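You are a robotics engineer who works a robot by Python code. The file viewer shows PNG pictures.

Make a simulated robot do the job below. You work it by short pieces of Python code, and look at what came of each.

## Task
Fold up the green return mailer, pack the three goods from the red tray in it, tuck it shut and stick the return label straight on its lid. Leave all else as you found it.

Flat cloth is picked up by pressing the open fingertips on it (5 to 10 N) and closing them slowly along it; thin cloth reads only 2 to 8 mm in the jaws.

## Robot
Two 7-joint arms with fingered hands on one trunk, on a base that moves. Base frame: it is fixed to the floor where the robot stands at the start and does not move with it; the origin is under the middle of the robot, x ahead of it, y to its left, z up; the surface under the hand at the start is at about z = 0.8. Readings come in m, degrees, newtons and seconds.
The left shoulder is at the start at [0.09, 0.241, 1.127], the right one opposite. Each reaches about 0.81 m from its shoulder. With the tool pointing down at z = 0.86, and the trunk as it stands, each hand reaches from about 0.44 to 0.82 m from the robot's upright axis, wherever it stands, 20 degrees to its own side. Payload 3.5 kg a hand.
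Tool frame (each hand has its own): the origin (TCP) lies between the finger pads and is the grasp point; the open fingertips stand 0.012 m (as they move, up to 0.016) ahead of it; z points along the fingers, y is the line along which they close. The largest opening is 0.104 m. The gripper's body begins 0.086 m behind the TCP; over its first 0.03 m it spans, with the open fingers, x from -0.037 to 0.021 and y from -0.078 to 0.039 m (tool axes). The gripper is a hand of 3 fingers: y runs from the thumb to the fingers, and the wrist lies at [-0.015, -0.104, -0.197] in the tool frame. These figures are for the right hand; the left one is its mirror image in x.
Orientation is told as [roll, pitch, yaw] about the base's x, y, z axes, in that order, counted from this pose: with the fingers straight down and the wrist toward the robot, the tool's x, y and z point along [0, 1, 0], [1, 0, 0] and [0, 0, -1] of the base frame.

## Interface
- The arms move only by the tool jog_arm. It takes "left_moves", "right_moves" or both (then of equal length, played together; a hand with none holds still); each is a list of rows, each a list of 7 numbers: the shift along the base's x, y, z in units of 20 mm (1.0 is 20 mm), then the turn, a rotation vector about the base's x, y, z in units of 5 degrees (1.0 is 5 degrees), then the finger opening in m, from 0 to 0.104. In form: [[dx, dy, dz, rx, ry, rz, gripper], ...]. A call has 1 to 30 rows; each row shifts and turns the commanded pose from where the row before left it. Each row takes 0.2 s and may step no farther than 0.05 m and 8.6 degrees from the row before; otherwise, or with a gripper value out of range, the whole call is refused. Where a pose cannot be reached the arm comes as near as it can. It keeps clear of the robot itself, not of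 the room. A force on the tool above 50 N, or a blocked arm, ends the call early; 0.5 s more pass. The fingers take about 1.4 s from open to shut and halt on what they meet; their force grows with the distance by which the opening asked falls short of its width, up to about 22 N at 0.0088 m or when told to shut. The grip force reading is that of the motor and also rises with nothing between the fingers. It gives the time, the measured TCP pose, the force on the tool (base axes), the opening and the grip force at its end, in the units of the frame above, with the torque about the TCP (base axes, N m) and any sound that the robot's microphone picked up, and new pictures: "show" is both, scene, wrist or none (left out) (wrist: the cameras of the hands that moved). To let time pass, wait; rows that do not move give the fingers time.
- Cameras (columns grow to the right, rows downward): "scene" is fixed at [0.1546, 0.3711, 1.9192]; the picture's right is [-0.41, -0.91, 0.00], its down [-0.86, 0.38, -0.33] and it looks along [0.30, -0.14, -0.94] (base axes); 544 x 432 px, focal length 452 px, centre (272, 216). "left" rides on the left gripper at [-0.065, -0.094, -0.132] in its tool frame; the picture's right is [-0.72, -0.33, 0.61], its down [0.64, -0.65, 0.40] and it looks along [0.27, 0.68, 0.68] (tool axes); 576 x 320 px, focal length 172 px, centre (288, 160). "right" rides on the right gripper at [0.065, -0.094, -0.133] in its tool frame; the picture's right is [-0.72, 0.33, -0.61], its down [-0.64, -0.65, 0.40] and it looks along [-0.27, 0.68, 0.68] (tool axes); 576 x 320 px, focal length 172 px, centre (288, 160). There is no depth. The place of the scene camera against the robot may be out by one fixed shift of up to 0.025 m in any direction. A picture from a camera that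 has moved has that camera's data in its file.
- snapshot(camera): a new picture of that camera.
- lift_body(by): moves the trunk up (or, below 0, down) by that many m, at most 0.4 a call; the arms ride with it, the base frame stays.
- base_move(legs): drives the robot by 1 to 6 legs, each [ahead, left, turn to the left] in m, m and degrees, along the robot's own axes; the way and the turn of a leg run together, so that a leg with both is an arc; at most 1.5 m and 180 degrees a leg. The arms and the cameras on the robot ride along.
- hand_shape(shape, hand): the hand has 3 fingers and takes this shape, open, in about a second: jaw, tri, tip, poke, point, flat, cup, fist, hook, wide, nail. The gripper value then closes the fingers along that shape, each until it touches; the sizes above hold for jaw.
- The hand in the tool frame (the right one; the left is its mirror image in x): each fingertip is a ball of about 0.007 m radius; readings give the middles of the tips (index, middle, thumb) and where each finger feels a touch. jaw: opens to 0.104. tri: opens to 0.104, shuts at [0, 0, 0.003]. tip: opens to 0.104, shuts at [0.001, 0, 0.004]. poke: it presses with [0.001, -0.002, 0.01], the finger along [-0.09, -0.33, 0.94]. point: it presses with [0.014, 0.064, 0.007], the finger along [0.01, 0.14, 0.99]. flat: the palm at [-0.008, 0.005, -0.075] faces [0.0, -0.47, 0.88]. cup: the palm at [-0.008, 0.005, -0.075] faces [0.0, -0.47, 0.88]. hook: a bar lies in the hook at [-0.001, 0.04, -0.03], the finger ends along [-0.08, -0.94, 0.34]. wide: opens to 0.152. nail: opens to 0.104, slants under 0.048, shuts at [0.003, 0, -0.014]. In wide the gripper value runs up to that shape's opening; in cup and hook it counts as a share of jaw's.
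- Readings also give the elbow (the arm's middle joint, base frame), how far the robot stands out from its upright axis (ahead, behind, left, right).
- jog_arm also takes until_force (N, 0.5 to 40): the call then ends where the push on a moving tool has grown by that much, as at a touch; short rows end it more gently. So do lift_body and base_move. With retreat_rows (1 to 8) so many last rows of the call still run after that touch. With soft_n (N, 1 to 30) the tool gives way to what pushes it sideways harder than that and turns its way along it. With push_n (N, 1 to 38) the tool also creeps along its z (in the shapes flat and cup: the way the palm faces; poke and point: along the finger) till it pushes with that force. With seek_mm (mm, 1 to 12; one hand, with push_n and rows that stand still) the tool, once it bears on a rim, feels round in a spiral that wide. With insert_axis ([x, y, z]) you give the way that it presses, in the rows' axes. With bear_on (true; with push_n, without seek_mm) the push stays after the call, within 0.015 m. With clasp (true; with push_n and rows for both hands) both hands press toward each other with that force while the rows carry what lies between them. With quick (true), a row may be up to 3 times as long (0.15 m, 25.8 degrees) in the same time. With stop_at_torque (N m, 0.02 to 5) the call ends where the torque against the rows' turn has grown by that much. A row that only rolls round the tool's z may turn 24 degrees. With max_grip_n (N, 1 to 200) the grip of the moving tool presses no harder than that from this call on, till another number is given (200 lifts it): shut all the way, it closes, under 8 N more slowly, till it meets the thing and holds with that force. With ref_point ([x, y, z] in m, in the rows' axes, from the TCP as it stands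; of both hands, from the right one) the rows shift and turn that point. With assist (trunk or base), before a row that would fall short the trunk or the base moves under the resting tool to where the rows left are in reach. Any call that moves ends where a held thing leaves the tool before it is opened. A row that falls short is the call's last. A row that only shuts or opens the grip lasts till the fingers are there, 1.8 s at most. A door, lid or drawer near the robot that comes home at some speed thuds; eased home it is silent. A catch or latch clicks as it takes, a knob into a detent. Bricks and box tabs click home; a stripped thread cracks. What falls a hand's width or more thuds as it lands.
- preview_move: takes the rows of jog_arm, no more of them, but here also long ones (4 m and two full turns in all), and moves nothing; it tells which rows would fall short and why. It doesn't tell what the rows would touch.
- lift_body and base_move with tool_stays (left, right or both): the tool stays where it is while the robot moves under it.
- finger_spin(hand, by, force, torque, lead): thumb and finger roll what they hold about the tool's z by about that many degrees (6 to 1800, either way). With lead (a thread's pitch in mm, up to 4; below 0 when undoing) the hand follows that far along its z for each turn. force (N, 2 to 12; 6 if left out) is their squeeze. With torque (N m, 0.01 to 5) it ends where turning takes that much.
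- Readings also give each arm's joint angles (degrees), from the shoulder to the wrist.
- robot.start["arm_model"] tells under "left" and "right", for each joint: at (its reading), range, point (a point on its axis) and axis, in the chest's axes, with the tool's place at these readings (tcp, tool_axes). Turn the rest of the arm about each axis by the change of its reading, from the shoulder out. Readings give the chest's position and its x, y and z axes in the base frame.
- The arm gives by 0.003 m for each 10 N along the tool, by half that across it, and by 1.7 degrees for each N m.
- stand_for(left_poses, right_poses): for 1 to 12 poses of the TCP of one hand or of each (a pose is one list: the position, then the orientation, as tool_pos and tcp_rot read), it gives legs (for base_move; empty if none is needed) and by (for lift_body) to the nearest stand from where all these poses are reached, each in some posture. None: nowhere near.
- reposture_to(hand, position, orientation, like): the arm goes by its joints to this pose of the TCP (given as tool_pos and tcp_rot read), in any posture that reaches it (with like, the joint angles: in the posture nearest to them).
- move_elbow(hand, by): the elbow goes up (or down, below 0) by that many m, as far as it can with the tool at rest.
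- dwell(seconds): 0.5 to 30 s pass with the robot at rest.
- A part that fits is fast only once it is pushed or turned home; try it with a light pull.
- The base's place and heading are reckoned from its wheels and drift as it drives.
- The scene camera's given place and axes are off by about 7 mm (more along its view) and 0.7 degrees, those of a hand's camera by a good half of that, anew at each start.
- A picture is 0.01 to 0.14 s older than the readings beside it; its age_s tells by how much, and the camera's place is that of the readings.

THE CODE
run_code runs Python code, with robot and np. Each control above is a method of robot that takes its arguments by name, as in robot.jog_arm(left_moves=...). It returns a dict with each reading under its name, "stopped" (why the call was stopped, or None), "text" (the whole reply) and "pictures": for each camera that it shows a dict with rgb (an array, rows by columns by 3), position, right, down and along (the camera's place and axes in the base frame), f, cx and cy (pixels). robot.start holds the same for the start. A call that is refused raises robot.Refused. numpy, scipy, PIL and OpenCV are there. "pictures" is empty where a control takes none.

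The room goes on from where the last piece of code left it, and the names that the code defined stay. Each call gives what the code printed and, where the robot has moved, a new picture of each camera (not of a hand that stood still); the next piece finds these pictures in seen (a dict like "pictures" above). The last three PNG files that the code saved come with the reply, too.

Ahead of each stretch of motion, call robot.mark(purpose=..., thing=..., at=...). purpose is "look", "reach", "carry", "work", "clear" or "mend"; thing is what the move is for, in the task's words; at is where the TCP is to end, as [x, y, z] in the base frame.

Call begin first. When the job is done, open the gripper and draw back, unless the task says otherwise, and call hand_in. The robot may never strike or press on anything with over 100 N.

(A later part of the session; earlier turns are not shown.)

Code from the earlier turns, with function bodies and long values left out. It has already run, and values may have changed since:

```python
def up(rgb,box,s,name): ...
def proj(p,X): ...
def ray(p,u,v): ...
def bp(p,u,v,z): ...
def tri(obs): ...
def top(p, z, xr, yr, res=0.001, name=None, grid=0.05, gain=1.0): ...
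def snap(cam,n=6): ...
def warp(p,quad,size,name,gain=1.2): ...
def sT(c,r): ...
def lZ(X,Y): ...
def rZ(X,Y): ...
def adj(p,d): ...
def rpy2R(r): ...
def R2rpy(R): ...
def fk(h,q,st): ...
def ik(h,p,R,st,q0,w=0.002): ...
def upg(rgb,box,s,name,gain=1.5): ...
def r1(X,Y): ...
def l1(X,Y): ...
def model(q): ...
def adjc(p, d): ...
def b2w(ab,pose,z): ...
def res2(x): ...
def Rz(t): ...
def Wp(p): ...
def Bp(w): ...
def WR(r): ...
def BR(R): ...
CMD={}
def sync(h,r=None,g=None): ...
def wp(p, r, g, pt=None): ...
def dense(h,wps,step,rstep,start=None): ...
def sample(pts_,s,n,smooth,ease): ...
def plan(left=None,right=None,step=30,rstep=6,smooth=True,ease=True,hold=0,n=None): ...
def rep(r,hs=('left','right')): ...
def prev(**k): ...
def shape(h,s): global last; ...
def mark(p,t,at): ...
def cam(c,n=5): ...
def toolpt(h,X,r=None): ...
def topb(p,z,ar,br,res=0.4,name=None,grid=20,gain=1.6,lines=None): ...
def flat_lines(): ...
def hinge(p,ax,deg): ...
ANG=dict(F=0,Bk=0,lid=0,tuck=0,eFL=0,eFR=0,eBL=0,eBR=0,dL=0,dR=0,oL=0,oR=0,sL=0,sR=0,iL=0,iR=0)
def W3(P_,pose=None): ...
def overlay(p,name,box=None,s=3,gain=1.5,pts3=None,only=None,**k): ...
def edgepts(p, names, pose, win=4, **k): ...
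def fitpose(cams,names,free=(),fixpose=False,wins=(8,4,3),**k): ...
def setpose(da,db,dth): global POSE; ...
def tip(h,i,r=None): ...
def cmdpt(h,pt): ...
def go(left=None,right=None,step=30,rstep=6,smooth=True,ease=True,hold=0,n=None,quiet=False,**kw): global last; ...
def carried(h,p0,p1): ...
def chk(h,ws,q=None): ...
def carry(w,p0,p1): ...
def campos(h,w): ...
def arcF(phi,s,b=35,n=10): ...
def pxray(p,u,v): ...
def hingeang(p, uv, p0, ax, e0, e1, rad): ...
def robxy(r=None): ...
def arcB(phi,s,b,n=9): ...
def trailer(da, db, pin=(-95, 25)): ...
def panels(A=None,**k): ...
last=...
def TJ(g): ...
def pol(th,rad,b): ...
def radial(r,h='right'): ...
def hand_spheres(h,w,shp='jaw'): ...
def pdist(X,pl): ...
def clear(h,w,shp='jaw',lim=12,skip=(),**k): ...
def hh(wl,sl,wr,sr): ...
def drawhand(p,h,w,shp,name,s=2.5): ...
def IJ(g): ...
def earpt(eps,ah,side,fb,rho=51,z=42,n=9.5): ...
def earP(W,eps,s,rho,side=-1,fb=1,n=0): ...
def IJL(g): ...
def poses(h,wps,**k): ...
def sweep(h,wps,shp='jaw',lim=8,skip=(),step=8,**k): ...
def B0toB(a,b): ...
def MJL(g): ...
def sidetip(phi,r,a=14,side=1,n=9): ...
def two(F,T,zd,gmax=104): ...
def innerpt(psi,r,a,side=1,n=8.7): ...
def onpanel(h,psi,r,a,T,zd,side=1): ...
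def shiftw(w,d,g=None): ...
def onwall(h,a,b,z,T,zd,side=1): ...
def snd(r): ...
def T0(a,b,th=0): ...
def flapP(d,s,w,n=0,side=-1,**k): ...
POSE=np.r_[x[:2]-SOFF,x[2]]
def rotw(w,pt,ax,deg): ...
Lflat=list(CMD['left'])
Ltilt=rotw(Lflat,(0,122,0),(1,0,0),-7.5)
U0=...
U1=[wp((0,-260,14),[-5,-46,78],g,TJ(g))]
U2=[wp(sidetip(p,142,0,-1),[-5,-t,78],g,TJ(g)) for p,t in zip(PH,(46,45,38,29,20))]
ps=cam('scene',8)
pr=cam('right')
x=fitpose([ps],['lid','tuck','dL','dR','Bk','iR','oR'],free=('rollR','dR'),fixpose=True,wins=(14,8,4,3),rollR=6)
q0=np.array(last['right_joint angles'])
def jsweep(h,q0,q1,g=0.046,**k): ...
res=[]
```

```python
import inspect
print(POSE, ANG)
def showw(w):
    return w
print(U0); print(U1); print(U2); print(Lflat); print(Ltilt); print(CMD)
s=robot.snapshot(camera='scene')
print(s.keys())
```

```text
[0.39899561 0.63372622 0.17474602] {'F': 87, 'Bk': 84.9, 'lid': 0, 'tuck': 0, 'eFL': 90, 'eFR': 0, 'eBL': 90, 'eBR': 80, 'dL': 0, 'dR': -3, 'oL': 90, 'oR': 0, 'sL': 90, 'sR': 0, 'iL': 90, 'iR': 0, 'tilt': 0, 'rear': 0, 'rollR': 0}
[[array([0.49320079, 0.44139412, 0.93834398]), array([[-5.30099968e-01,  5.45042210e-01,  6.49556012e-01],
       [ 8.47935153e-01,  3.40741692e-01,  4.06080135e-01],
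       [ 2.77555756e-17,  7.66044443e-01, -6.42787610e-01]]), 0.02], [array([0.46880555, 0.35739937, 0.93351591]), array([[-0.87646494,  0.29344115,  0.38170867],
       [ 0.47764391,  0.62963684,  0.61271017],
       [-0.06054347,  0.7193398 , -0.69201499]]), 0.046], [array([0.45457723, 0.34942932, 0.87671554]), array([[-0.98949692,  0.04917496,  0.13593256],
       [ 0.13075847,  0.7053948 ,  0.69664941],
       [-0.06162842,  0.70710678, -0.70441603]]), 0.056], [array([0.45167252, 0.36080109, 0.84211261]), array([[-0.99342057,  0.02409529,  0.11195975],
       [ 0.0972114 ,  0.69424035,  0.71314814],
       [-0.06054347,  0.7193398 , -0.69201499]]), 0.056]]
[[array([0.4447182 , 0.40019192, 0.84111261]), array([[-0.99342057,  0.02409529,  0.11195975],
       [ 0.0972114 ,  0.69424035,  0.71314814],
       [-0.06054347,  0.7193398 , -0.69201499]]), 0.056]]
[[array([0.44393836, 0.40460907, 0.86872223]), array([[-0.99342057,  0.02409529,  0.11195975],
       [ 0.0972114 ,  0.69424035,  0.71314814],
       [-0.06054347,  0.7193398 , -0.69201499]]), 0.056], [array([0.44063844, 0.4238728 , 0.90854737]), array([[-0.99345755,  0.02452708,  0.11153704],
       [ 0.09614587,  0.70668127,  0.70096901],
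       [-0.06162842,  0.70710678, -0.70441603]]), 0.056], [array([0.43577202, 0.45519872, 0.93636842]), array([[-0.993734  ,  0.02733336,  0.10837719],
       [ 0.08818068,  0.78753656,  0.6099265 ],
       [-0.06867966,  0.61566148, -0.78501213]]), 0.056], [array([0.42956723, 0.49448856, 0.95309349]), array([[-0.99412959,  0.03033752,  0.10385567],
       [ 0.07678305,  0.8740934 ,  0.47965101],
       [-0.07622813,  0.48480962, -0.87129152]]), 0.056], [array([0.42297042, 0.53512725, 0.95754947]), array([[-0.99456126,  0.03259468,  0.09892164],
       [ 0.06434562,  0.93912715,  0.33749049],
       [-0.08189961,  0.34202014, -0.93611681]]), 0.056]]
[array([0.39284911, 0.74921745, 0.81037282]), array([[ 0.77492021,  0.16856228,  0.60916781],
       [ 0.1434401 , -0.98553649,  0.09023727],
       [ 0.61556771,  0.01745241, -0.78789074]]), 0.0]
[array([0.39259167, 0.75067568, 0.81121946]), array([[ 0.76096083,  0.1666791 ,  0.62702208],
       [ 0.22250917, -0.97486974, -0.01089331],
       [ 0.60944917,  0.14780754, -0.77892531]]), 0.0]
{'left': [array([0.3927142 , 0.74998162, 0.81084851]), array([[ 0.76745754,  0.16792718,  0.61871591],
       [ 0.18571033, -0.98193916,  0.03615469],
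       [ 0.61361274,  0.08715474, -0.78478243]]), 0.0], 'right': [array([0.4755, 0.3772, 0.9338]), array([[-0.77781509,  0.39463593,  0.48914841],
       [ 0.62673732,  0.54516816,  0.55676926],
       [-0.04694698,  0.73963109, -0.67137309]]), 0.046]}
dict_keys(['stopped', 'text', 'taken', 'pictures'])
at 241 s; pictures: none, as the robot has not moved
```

```python
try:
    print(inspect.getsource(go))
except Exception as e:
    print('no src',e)
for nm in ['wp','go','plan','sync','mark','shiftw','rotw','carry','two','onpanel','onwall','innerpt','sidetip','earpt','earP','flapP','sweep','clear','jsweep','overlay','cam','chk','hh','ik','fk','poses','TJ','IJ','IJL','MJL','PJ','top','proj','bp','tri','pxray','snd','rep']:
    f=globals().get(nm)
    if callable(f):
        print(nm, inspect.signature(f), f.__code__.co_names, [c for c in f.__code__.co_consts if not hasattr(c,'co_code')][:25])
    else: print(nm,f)
p=cam('scene',3)
overlay(p,'ov.png',box=(120,60,420,380),s=3,gain=1.5)
```

```text
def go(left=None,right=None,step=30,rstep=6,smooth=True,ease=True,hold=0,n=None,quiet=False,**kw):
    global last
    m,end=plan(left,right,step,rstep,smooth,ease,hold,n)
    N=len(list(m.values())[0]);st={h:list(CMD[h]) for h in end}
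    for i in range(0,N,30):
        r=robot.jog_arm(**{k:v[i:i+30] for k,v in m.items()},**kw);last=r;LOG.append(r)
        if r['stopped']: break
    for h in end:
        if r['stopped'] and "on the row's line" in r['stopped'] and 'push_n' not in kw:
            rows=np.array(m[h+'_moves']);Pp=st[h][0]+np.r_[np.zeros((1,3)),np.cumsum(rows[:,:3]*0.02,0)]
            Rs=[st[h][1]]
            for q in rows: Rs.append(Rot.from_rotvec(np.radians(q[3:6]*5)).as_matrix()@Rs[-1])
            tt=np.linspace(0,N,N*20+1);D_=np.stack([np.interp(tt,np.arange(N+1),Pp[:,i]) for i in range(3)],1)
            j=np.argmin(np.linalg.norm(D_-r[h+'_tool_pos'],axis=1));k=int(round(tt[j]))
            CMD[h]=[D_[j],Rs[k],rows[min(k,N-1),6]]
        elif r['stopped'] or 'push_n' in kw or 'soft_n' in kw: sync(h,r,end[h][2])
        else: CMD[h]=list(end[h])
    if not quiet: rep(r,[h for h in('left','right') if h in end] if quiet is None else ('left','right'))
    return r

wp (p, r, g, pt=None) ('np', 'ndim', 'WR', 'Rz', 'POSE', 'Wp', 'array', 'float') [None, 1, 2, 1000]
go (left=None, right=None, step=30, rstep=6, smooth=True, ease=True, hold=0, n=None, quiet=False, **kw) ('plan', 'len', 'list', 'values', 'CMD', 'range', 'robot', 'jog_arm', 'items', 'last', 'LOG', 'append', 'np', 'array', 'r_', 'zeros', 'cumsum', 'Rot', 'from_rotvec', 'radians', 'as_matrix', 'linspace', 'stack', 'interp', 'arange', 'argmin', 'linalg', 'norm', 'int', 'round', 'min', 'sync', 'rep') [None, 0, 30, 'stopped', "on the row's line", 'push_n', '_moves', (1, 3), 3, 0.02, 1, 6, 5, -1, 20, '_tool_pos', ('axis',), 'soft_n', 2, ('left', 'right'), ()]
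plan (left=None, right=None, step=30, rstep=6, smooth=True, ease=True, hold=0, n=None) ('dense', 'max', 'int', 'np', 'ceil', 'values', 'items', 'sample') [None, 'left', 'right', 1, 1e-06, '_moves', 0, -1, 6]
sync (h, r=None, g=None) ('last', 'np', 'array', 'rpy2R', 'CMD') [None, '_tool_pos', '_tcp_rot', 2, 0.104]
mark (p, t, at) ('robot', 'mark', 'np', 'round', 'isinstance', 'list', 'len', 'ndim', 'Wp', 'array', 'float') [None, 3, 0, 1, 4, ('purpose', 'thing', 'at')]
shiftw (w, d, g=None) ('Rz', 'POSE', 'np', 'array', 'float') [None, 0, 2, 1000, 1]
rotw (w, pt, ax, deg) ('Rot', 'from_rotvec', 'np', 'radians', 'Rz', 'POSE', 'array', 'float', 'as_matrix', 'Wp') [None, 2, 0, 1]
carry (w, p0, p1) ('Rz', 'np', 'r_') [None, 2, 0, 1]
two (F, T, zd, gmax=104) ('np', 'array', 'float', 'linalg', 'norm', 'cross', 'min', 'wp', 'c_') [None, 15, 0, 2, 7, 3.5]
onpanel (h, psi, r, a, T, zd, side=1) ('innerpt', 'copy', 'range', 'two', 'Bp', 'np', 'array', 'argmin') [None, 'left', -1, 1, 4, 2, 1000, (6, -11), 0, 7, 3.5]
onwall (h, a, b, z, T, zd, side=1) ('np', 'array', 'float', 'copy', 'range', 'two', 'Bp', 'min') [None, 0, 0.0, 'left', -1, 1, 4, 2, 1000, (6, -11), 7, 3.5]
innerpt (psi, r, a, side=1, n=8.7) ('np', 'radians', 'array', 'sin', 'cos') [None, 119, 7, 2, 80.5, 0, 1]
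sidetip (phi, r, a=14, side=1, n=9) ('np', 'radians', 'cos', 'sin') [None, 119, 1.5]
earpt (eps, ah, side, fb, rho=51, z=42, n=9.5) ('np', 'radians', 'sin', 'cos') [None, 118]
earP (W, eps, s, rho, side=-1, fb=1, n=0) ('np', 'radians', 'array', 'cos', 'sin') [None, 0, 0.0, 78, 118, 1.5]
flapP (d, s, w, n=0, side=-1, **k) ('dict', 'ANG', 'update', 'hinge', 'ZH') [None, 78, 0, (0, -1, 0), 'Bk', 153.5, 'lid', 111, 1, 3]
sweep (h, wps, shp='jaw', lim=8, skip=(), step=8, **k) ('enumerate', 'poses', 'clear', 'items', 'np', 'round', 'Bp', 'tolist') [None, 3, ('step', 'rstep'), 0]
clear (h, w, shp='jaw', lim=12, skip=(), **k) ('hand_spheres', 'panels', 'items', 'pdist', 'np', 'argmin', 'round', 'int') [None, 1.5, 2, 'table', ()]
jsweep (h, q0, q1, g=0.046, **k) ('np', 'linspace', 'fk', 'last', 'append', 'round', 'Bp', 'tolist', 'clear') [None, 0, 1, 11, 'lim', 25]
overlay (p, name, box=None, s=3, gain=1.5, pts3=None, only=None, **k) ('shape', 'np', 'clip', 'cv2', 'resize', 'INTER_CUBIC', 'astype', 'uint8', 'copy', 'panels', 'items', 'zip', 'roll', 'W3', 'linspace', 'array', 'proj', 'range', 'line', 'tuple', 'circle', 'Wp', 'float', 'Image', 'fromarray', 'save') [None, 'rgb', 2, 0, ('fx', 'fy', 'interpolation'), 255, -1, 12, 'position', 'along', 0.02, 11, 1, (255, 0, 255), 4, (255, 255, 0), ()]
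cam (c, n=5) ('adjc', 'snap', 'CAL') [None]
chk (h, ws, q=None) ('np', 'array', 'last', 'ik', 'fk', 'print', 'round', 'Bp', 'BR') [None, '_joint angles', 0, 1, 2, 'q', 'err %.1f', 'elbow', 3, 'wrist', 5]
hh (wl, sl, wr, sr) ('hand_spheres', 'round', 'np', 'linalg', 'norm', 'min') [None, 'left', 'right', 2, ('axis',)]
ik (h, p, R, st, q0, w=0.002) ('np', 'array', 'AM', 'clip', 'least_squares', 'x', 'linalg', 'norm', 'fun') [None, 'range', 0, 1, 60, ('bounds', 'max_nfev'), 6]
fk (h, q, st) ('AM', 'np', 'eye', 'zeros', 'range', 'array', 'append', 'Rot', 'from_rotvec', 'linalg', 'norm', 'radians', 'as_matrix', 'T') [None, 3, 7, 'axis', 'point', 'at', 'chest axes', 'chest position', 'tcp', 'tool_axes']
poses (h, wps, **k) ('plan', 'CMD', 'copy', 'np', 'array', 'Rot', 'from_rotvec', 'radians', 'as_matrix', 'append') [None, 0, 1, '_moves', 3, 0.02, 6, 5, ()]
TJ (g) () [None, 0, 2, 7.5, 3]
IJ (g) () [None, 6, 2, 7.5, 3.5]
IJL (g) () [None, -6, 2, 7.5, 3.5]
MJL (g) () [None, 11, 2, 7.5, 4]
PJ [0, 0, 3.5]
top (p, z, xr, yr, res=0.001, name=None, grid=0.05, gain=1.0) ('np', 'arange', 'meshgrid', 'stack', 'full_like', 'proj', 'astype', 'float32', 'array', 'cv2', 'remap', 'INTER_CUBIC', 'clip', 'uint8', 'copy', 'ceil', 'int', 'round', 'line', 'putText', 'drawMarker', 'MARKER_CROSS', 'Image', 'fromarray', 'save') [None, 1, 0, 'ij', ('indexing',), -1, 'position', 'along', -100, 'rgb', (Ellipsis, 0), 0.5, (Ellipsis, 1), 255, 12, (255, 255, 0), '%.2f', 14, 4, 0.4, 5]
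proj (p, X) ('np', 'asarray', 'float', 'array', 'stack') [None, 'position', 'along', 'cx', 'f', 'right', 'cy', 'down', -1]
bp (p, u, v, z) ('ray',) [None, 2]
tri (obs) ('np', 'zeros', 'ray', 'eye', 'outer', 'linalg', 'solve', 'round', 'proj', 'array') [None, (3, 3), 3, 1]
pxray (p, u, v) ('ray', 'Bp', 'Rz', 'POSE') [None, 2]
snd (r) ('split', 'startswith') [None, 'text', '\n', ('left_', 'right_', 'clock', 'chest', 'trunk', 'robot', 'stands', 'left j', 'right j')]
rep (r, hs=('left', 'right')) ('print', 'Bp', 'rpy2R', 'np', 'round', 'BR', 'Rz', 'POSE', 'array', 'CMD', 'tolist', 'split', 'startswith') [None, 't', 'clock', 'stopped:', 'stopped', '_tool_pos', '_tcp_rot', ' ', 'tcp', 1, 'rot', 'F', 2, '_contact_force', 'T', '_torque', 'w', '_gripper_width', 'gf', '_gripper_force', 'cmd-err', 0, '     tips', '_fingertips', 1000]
at 241 s; pictures: ov.png
```

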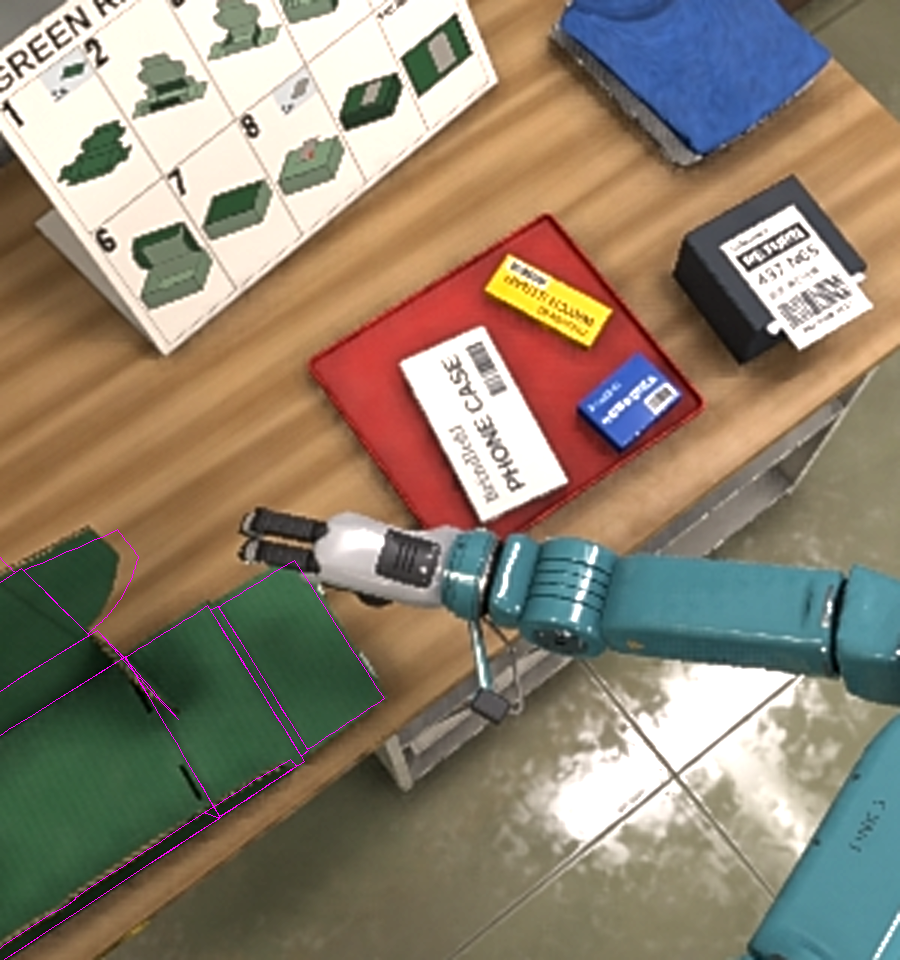

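```python
p=cam('scene',3)
overlay(p,'ov.png',box=(0,180,300,432),s=3,gain=1.5)
```

```text
at 241 s; pictures: ov.png
```

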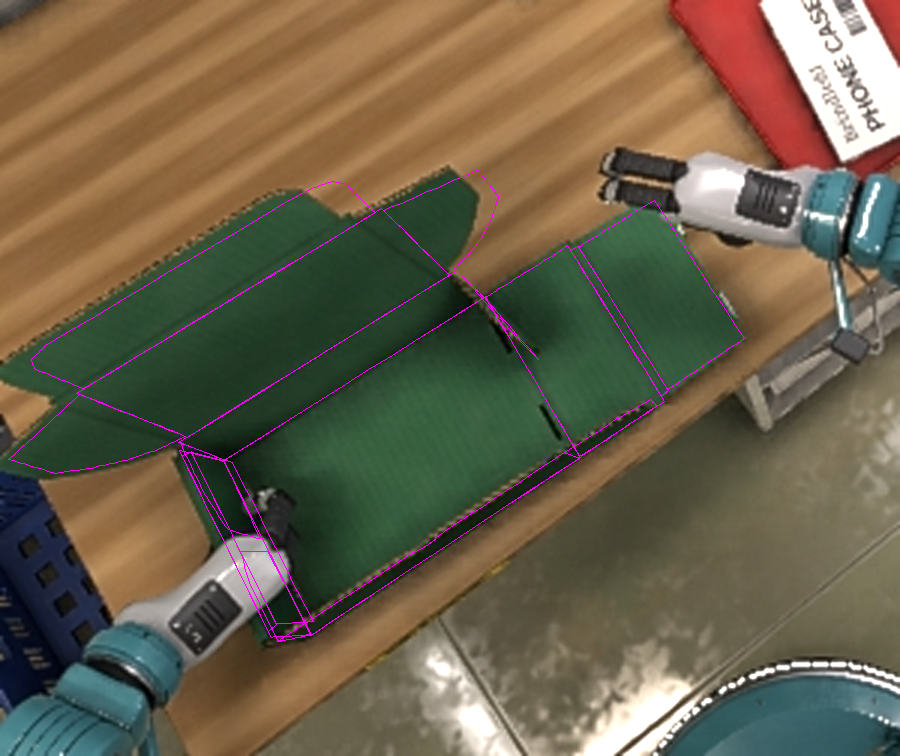

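```python
def sw(ws):
    for w in ws:
        g=w[2]*1000
        print(np.round(Bp(w[0])),np.round(BR(w[1])),round(g),'thumb',np.round(Bp(w[0]+w[1]@np.array(TJ(g))/1000)),'index',np.round(Bp(w[0]+w[1]@np.array(IJ(g))/1000)))
sw(U0);sw(U1);sw(U2)
RP=wp((5,-310,110),[-5,-45,45],50,TJ(50));sw([RP])
q0=np.array(last['right_joint angles'],float)
q1,e=ik('right',RP[0],RP[1],last,np.array([4,65,-1,117,112,-17,-52.]));print(q1,e)
for o in jsweep('right',q0,q1,rollR=4): print(o)
chk('right',U0[2:]+U1+U2,q1)
```

```text
[  59. -206.  139.] [  0. -50.  22.] 20 thumb [  51. -209.  124.] index [  70. -195.  150.]
[  21. -284.  134.] [ -5. -46.  55.] 46 thumb [  10. -300.  110.] index [  30. -261.  153.]
[   5. -290.   77.] [ -5. -45.  76.] 56 thumb [  -0. -312.   50.] index [   7. -261.   99.]
[   4. -278.   43.] [ -5. -46.  78.] 56 thumb [   0. -300.   15.] index [   5. -250.   65.]
[   4. -238.   42.] [ -5. -46.  78.] 56 thumb [   0. -260.   14.] index [   5. -210.   64.]
[   4. -233.   69.] [ -5. -46.  78.] 56 thumb [   0. -256.   42.] index [   5. -205.   92.]
[   5. -214.  109.] [ -5. -45.  78.] 56 thumb [   0. -236.   82.] index [   5. -185.  131.]
[   5. -182.  137.] [ -5. -38.  78.] 56 thumb [   0. -208.  113.] index [   6. -151.  156.]
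[   6. -142.  154.] [ -5. -29.  78.] 56 thumb [   0. -171.  134.] index [   7. -109.  167.]
[   6. -101.  158.] [ -5. -20.  78.] 56 thumb [   0. -133.  143.] index [  8. -66. 166.]
[  20. -295.  135.] [ -5. -45.  45.] 50 thumb [   5. -310.  110.] index [  34. -273.  155.]
[  4.24680441  65.19919667  -1.16716788 116.5589571  111.90852554
 -16.91867328 -51.82365814] 2.8224942951072346e-06
([31.0, -266.0, 134.0], {})
([52.0, -270.0, 138.0], {})
([66.0, -274.0, 135.0], {})
([73.0, -277.0, 126.0], {})
([72.0, -278.0, 114.0], {})
([66.0, -276.0, 102.0], {})
([55.0, -273.0, 94.0], {})
([44.0, -270.0, 93.0], {})
([33.0, -271.0, 100.0], {})
([25.0, -279.0, 114.0], {})
([20.0, -295.0, 135.0], {})
right [   5. -290.   77.] [ -5. -45.  76.] q [ 26.  49.  -8.  85. 129. -68. -85.] err 0.0 elbow [-328. -501.  139.] wrist [ -49. -496.  143.]
right [   4. -278.   43.] [ -5. -46.  78.] q [ 27.  45. -11.  79. 128. -71. -91.] err 0.0 elbow [-322. -484.  124.] wrist [ -42. -488.  105.]
right [   4. -238.   42.] [ -5. -46.  78.] q [ 27.  42. -13.  84. 125. -65. -88.] err 0.0 elbow [-321. -474.  115.] wrist [ -42. -448.  104.]
right [   4. -233.   69.] [ -5. -46.  78.] q [ 28.  44. -13.  88. 125. -63. -83.] err 0.0 elbow [-319. -482.  123.] wrist [ -42. -443.  132.]
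right [   5. -214.  109.] [ -5. -45.  78.] q [ 31.  47. -15.  96. 123. -59. -74.] err 0.0 elbow [-311. -489.  135.] wrist [ -42. -422.  175.]
right [   5. -182.  137.] [ -5. -38.  78.] q [ 39.  48. -22. 103. 112. -55. -58.] err 0.0 elbow [-286. -492.  155.] wrist [ -39. -381.  228.]
right [   6. -142.  154.] [ -5. -29.  78.] q [ 51.  45. -31. 107.  97. -58. -40.] err 0.0 elbow [-247. -476.  172.] wrist [ -35. -325.  276.]
right [   6. -101.  158.] [ -5. -20.  78.] q [ 62.  39. -40. 107.  85. -64. -27.] err 0.0 elbow [-206. -445.  189.] wrist [ -30. -263.  308.]
at 241 s; pictures: none, as the robot has not moved
```

```python
mark('reach','green return mailer: right side wall',U0[-1])
last=robot.reposture_to(hand='right',position=[float(v) for v in RP[0]],orientation=[float(v) for v in R2rpy(RP[1])],like=[4,65,-1,117,112,-17,-52])
sync('right',last,0.046)
rep(last)
```

```text
t 246.0 stopped: None
  left tcp [ 13.2 116.3  19.2] rot [ 36.9  -4.8 -90.1] F [ 1.   0.2 16.9] T [0.22 0.86 0.16] w 0.0082 gf 15.1 cmd-err [ 0.8 -0.8 -7.9]
     tips [[9.9, 108.7, 13.7], [22.7, 108.7, 25.2], [15.4, 128.6, 17.3]] elbow [-266.  429.  274.] q [88.7, 51.5, -103.1, 106.3, 73.5, -16.3, -45.5]
  right tcp [  19.9 -293.6  134.7] rot [ -5.1 -45.2  45. ] F [ 0.1  0.1 -0.2] T [0.02 0.02 0.01] w 0.0415 gf 0.0 cmd-err [0. 0. 0.]
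     tips [[32.2, -273.3, 151.7], [43.0, -286.1, 152.8], [7.3, -307.5, 112.8]] elbow [-390. -551.  188.] q [4.3, 63.6, -0.8, 116.4, 110.2, -17.8, -51.3]
  > left_touch: [[-0.0054, 0.0026, 0.0034], [0.0122, 0.0028, 0.0026], [0.0011, -0.0074, 0.0014]]
at 246 s; pictures: scene, right
```

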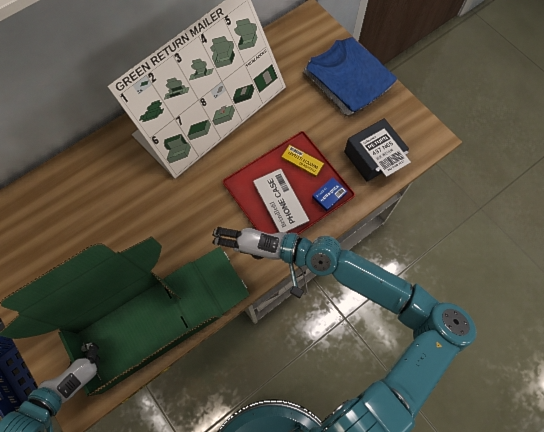

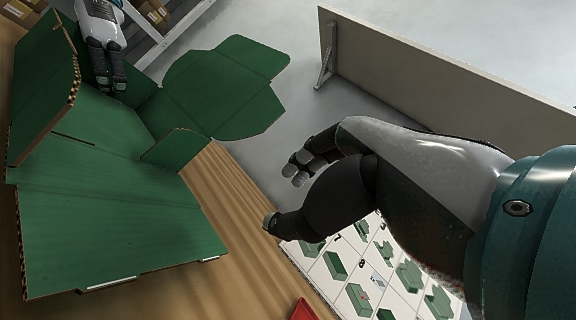

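```python
for w in U0[2:]+U1:
    X,R_=hand_spheres('right',w)
    m=X[:,1]<-360
    print(np.round(Bp(w[0])),'lowest over tray',np.round((X[m,2]-R_[m]).min()) if m.any() else None,'lowest',np.round((X[:,2]-R_).min()))
print(sweep('right',U0[2:],rollR=6))
prev(left=[Ltilt],right=U0[2:],step=25)
```

```text
[   5. -290.   77.] lowest over tray 79.0 lowest 42.0
[   4. -278.   43.] lowest over tray 44.0 lowest 7.0
[   4. -238.   42.] lowest over tray 43.0 lowest 6.0
{'table': (7, 43, [4.0, -278.0, 43.0])}
7 rows: every row is in reach
left fingertips at the last pose, as now bent (base frame): [[0.39, 0.744, 0.807], [0.403, 0.746, 0.818], [0.392, 0.764, 0.809]]
right fingertips at the last pose, as now bent (base frame): [[0.447, 0.382, 0.859], [0.464, 0.38, 0.86], [0.451, 0.341, 0.82]]
at 246 s; pictures: scene
```

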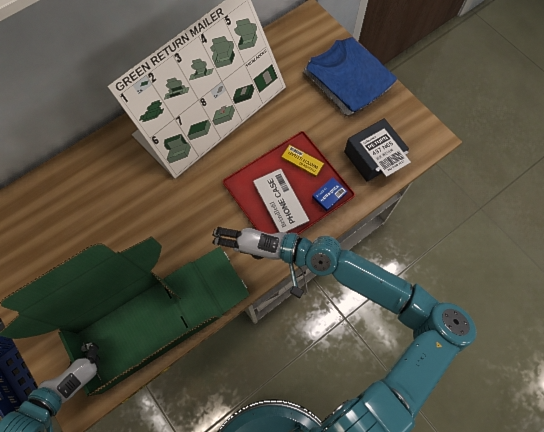

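```python
mark('reach','green return mailer: right side wall',U0[-1])
r=go(left=[Ltilt],right=U0[2:],step=25)
pr=cam('right',3)
overlay(pr,'ovr.png',s=2,gain=1.5,rollR=5)
```

```text
t 248.6 stopped: None
  left tcp [ 11.7 117.   20.3] rot [ 37.1  -8.3 -89.8] F [-1.2  1.5 14.5] T [0.19 0.84 0.07] w 0.008 gf 14.8 cmd-err [ 2.3 -0.7 -8.6]
     tips [[8.5, 109.0, 15.3], [21.2, 109.8, 26.8], [13.9, 129.2, 17.6]] elbow [-269.  431.  281.] q [90.5, 52.2, -106.5, 105.7, 82.7, -11.1, -52.6]
  right tcp [   5.6 -280.8   43.2] rot [ -4.8 -45.6  77.9] F [-0.3 -0.9  0.3] T [ 0.01 -0.01 -0.01] w 0.0544 gf 0.1 cmd-err [-1.2  2.8 -0.6]
     tips [[6.3, -252.2, 65.4], [22.4, -256.6, 65.9], [1.6, -303.2, 16.2]] elbow [-317. -483.  121.] q [27.5, 43.9, -9.6, 78.0, 126.7, -72.0, -89.9]
  > left_touch: [[-0.0062, 0.0015, 0.0035], [0.0127, 0.0038, 0.0018], [0.001, -0.0065, 0.0016]]
  > left joints allow a turn about the tool's z of: [0.0, 0.0]
  > right joints allow a turn about the tool's z of: [60.0, -110.0]
at 249 s; pictures: scene, right, left, ovr.png
```

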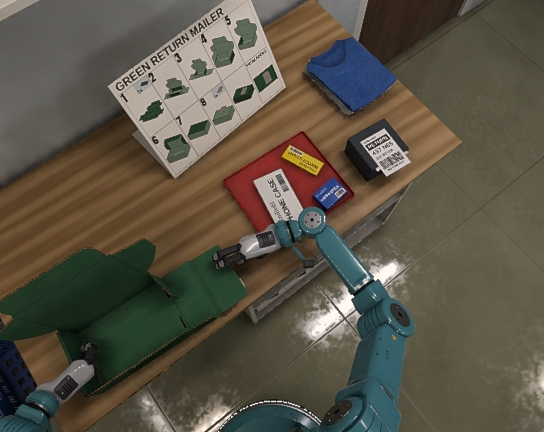

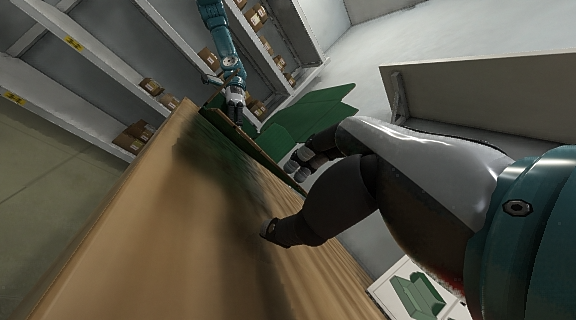

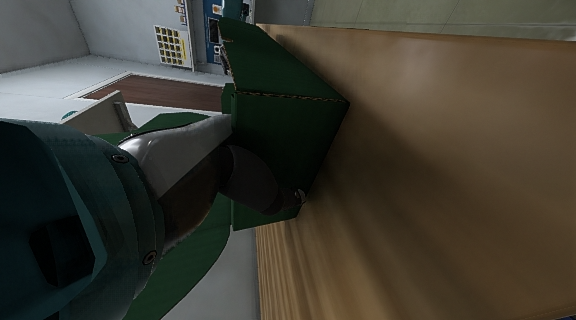

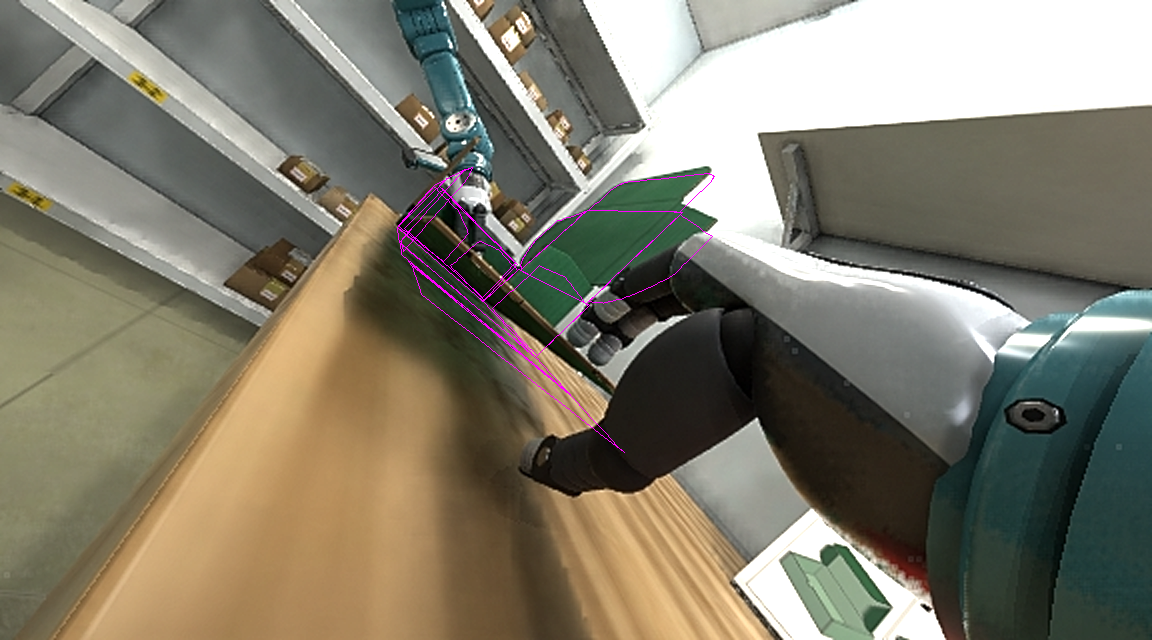

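```python
mark('reach','green return mailer: right side wall',U1[-1])
r=go(right=U1,step=20)
mark('work','green return mailer: right side wall',U2[0])
r=go(left=[Lflat],right=U2[:1],n=4)
pr=cam('right',3)
overlay(pr,'ovr.png',s=2,gain=1.5,oR=21)
```

```text
t 249.7 stopped: None
  left tcp [ 11.7 116.9  20.3] rot [ 37.1  -8.3 -89.8] F [-0.   0.9 14.9] T [0.23 0.83 0.07] w 0.008 gf 14.9 cmd-err [ 2.3 -0.6 -8.6]
     tips [[8.5, 108.9, 15.3], [21.2, 109.7, 26.8], [13.8, 129.1, 17.6]] elbow [-269.  431.  281.] q [90.5, 52.2, -106.5, 105.6, 82.7, -11.1, -52.6]
  right tcp [   5.3 -240.1   42.1] rot [ -4.8 -45.6  77.9] F [-0.9 -0.1  0.2] T [ 0.03  0.02 -0.02] w 0.0544 gf 0.0 cmd-err [-0.9  2.2 -0.5]
     tips [[6.1, -211.5, 64.3], [22.1, -215.9, 64.8], [1.4, -262.5, 15.1]] elbow [-318. -471.  113.] q [26.8, 41.3, -11.5, 83.8, 123.2, -66.4, -86.6]
  > left_touch: [[-0.0052, 0.0014, 0.0026], [0.0121, 0.0034, 0.0024], [0.0011, -0.007, 0.0021]]
  > right joints allow a turn about the tool's z of: [50.0, -110.0]
t 251.1 stopped: None
  left tcp [ 13.2 116.3  19. ] rot [ 38.1  -1.6 -90.1] F [-0.7  3.8 14.8] T [-0.09  0.31 -0.02] w 0.0081 gf 14.8 cmd-err [ 0.8 -1.5 -8.1]
     tips [[10.1, 109.0, 13.0], [22.6, 108.4, 24.8], [15.4, 128.7, 17.8]] elbow [-265.  429.  273.] q [87.7, 50.9, -101.1, 107.6, 64.8, -20.6, -39.2]
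  right tcp [   4.7 -235.5   68.1] rot [ -4.8 -45.6  78. ] F [-0.4  0.3 -1.6] T [ 0.06 -0.    0.  ] w 0.0555 gf 0.1 cmd-err [-0.3  2.1  1.1]
     tips [[5.5, -207.0, 90.3], [21.5, -211.3, 90.8], [0.2, -257.8, 41.4]] elbow [-318. -478.  124.] q [27.6, 43.3, -11.8, 87.8, 123.7, -64.4, -82.5]
  > left_touch: [[-0.007, 0.0037, 0.0055], [0.0101, 0.0017, 0.0019], [0.0011, -0.0067, 0.0022]]
  > right_touch: [-, -, [0.002, -0.0338, -0.0275]]
  > left joints allow a turn about the tool's z of: [220.0, -120.0]
  > right joints allow a turn about the tool's z of: [50.0, -120.0]
at 251 s; pictures: scene, right, left, ovr.png
```

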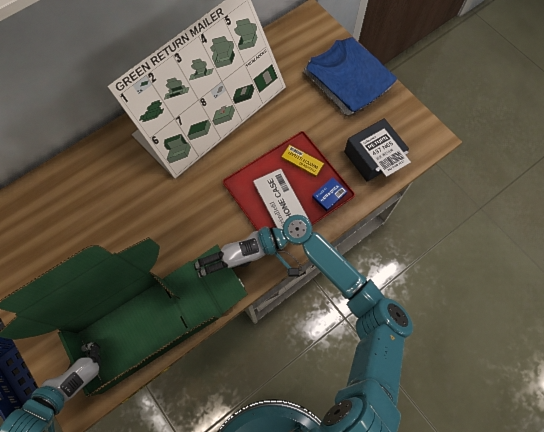

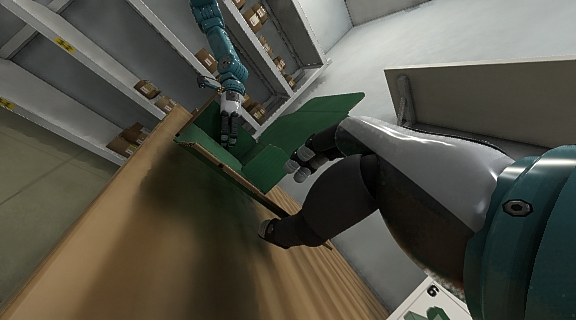

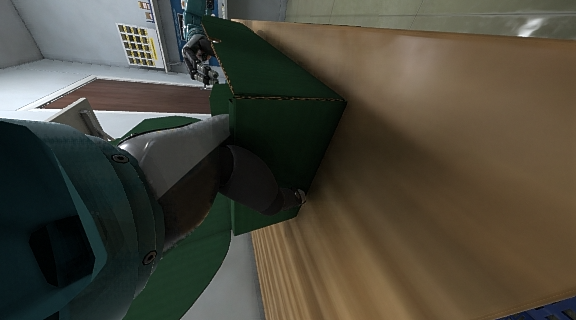

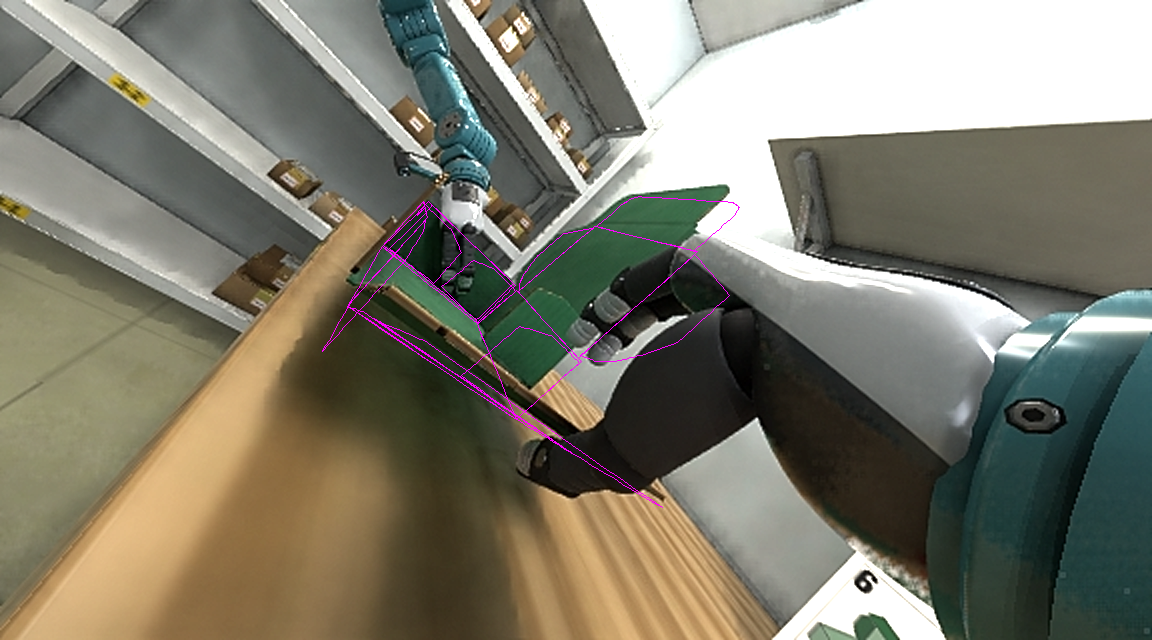

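```python
ps=cam('scene',3)
overlay(pr,'ovr.png',box=(120,40,400,280),s=4,gain=1.5,oR=10,rollR=6)
overlay(ps,'ov.png',box=(0,200,300,432),s=3,gain=1.5,oR=10,rollR=6)
```

```text
at 251 s; pictures: ovr.png, ov.png
```

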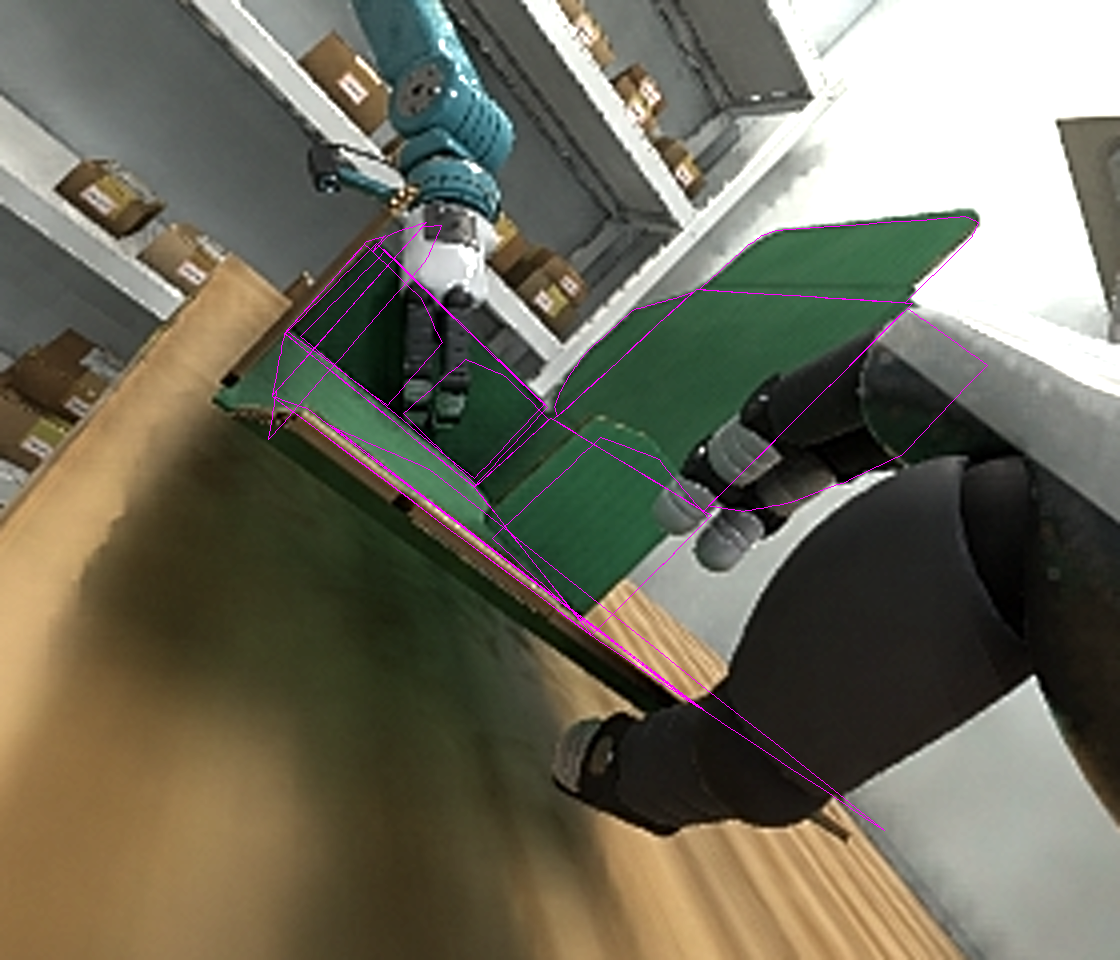

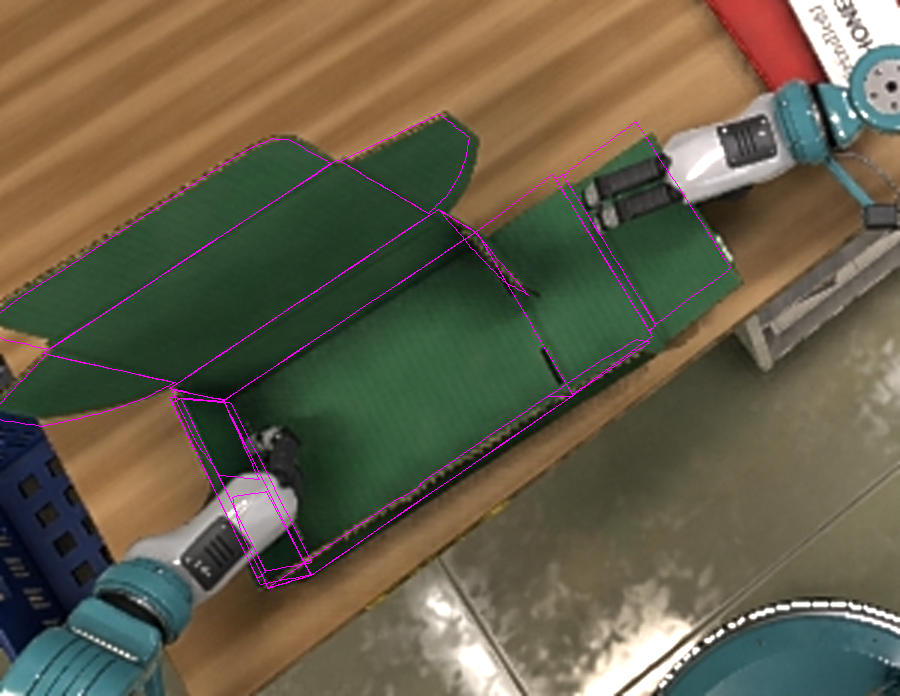

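```python
Lhold=shiftw(rotw(Lflat,(0,122,0),(1,0,0),7),(0,0,-4))
mark('work','green return mailer: hold flat while the right wall rises',Lhold)
r=go(left=[shiftw(Lflat,(0,0,-4)),Lhold],n=5)
pr=cam('right',3);ps=cam('scene',3)
overlay(pr,'ovr.png',box=(120,40,400,280),s=4,gain=1.5,oR=22,rollR=0)
overlay(ps,'ov.png',box=(0,200,300,432),s=3,gain=1.5,oR=22,rollR=0)
```

```text
t 252.5 stopped: None
  left tcp [ 14.2 114.9  17.9] rot [ 38.6   4.9 -90.5] F [-3.   4.3 24.3] T [-0.46  0.44 -0.28] w 0.0088 gf 15.4 cmd-err [ -0.2  -1.3 -12. ]
     tips [[11.9, 109.9, 11.9], [23.4, 108.0, 22.3], [16.8, 128.5, 17.6]] elbow [-260.  420.  272.] q [87.6, 48.6, -99.4, 108.7, 57.9, -28.5, -34.9]
  right tcp [   4.  -235.6   68.4] rot [ -4.8 -45.7  78. ] F [-0.2 -1.1 -2.6] T [ 0.07 -0.04  0.01] w 0.0567 gf 0.0 cmd-err [0.4 2.2 0.8]
     tips [[4.7, -207.1, 90.6], [20.7, -211.4, 91.1], [-0.7, -258.4, 39.5]] elbow [-318. -478.  124.] q [27.6, 43.2, -11.8, 87.7, 123.7, -64.4, -82.7]
  > left_touch: [[-0.0084, 0.0052, 0.0076], [0.0111, 0.0012, 0.0021], [0.0004, -0.0082, 0.0023]]
  > right_touch: [-, -, [0.0006, -0.0356, -0.0188]]
  > left joints allow a turn about the tool's z of: [210.0, -150.0]
at 253 s; pictures: scene, left, ovr.png, ov.png
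```

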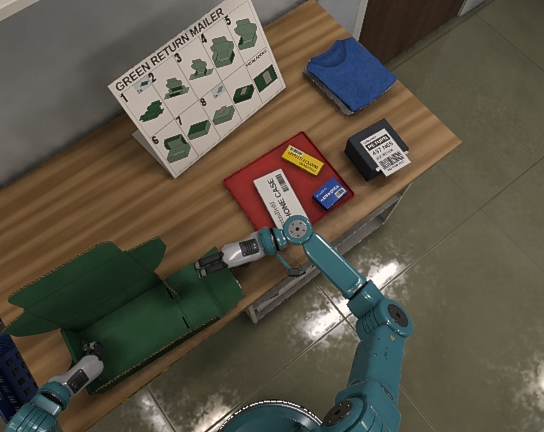

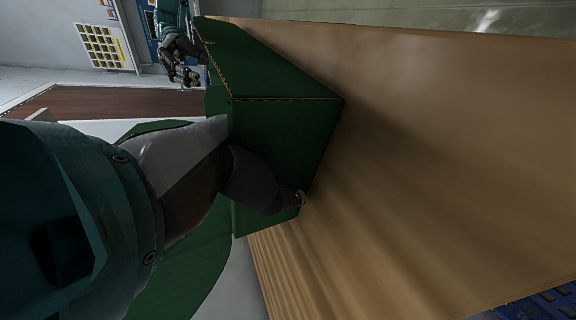

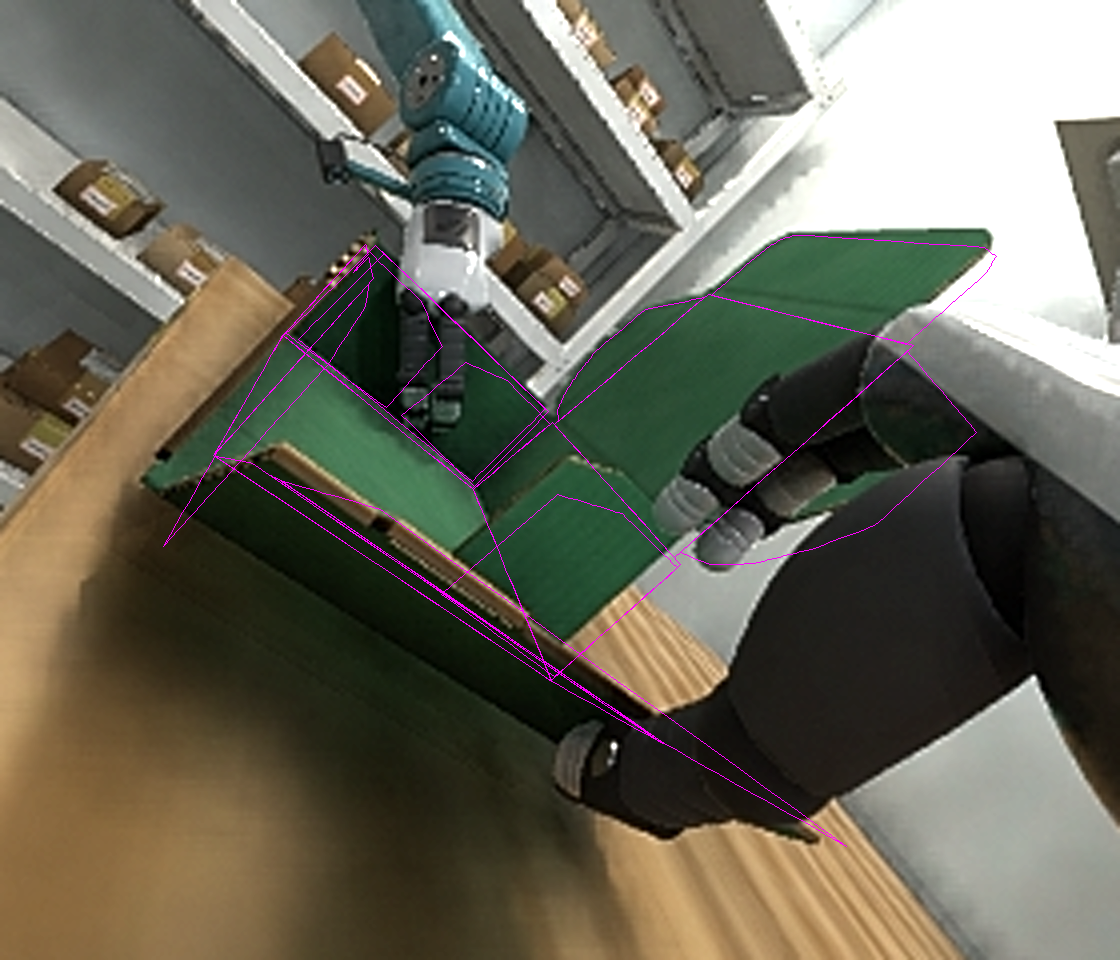

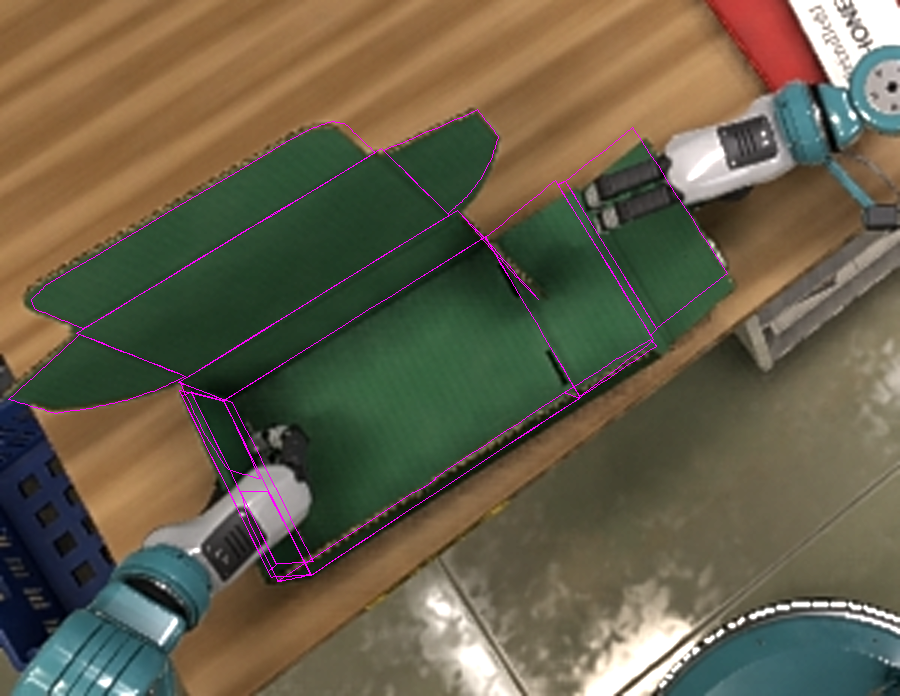

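```python
upg(pr['rgb'],(140,85,260,190),9,'z1.png',2.2)
upg(ps['rgb'],(150,260,260,360),9,'z2.png',2.0)
pl=cam('left',3)
upg(pl['rgb'],(180,0,360,130),6,'z3.png',2.5)
```

```text
at 253 s; pictures: z1.png, z2.png, z3.png
```

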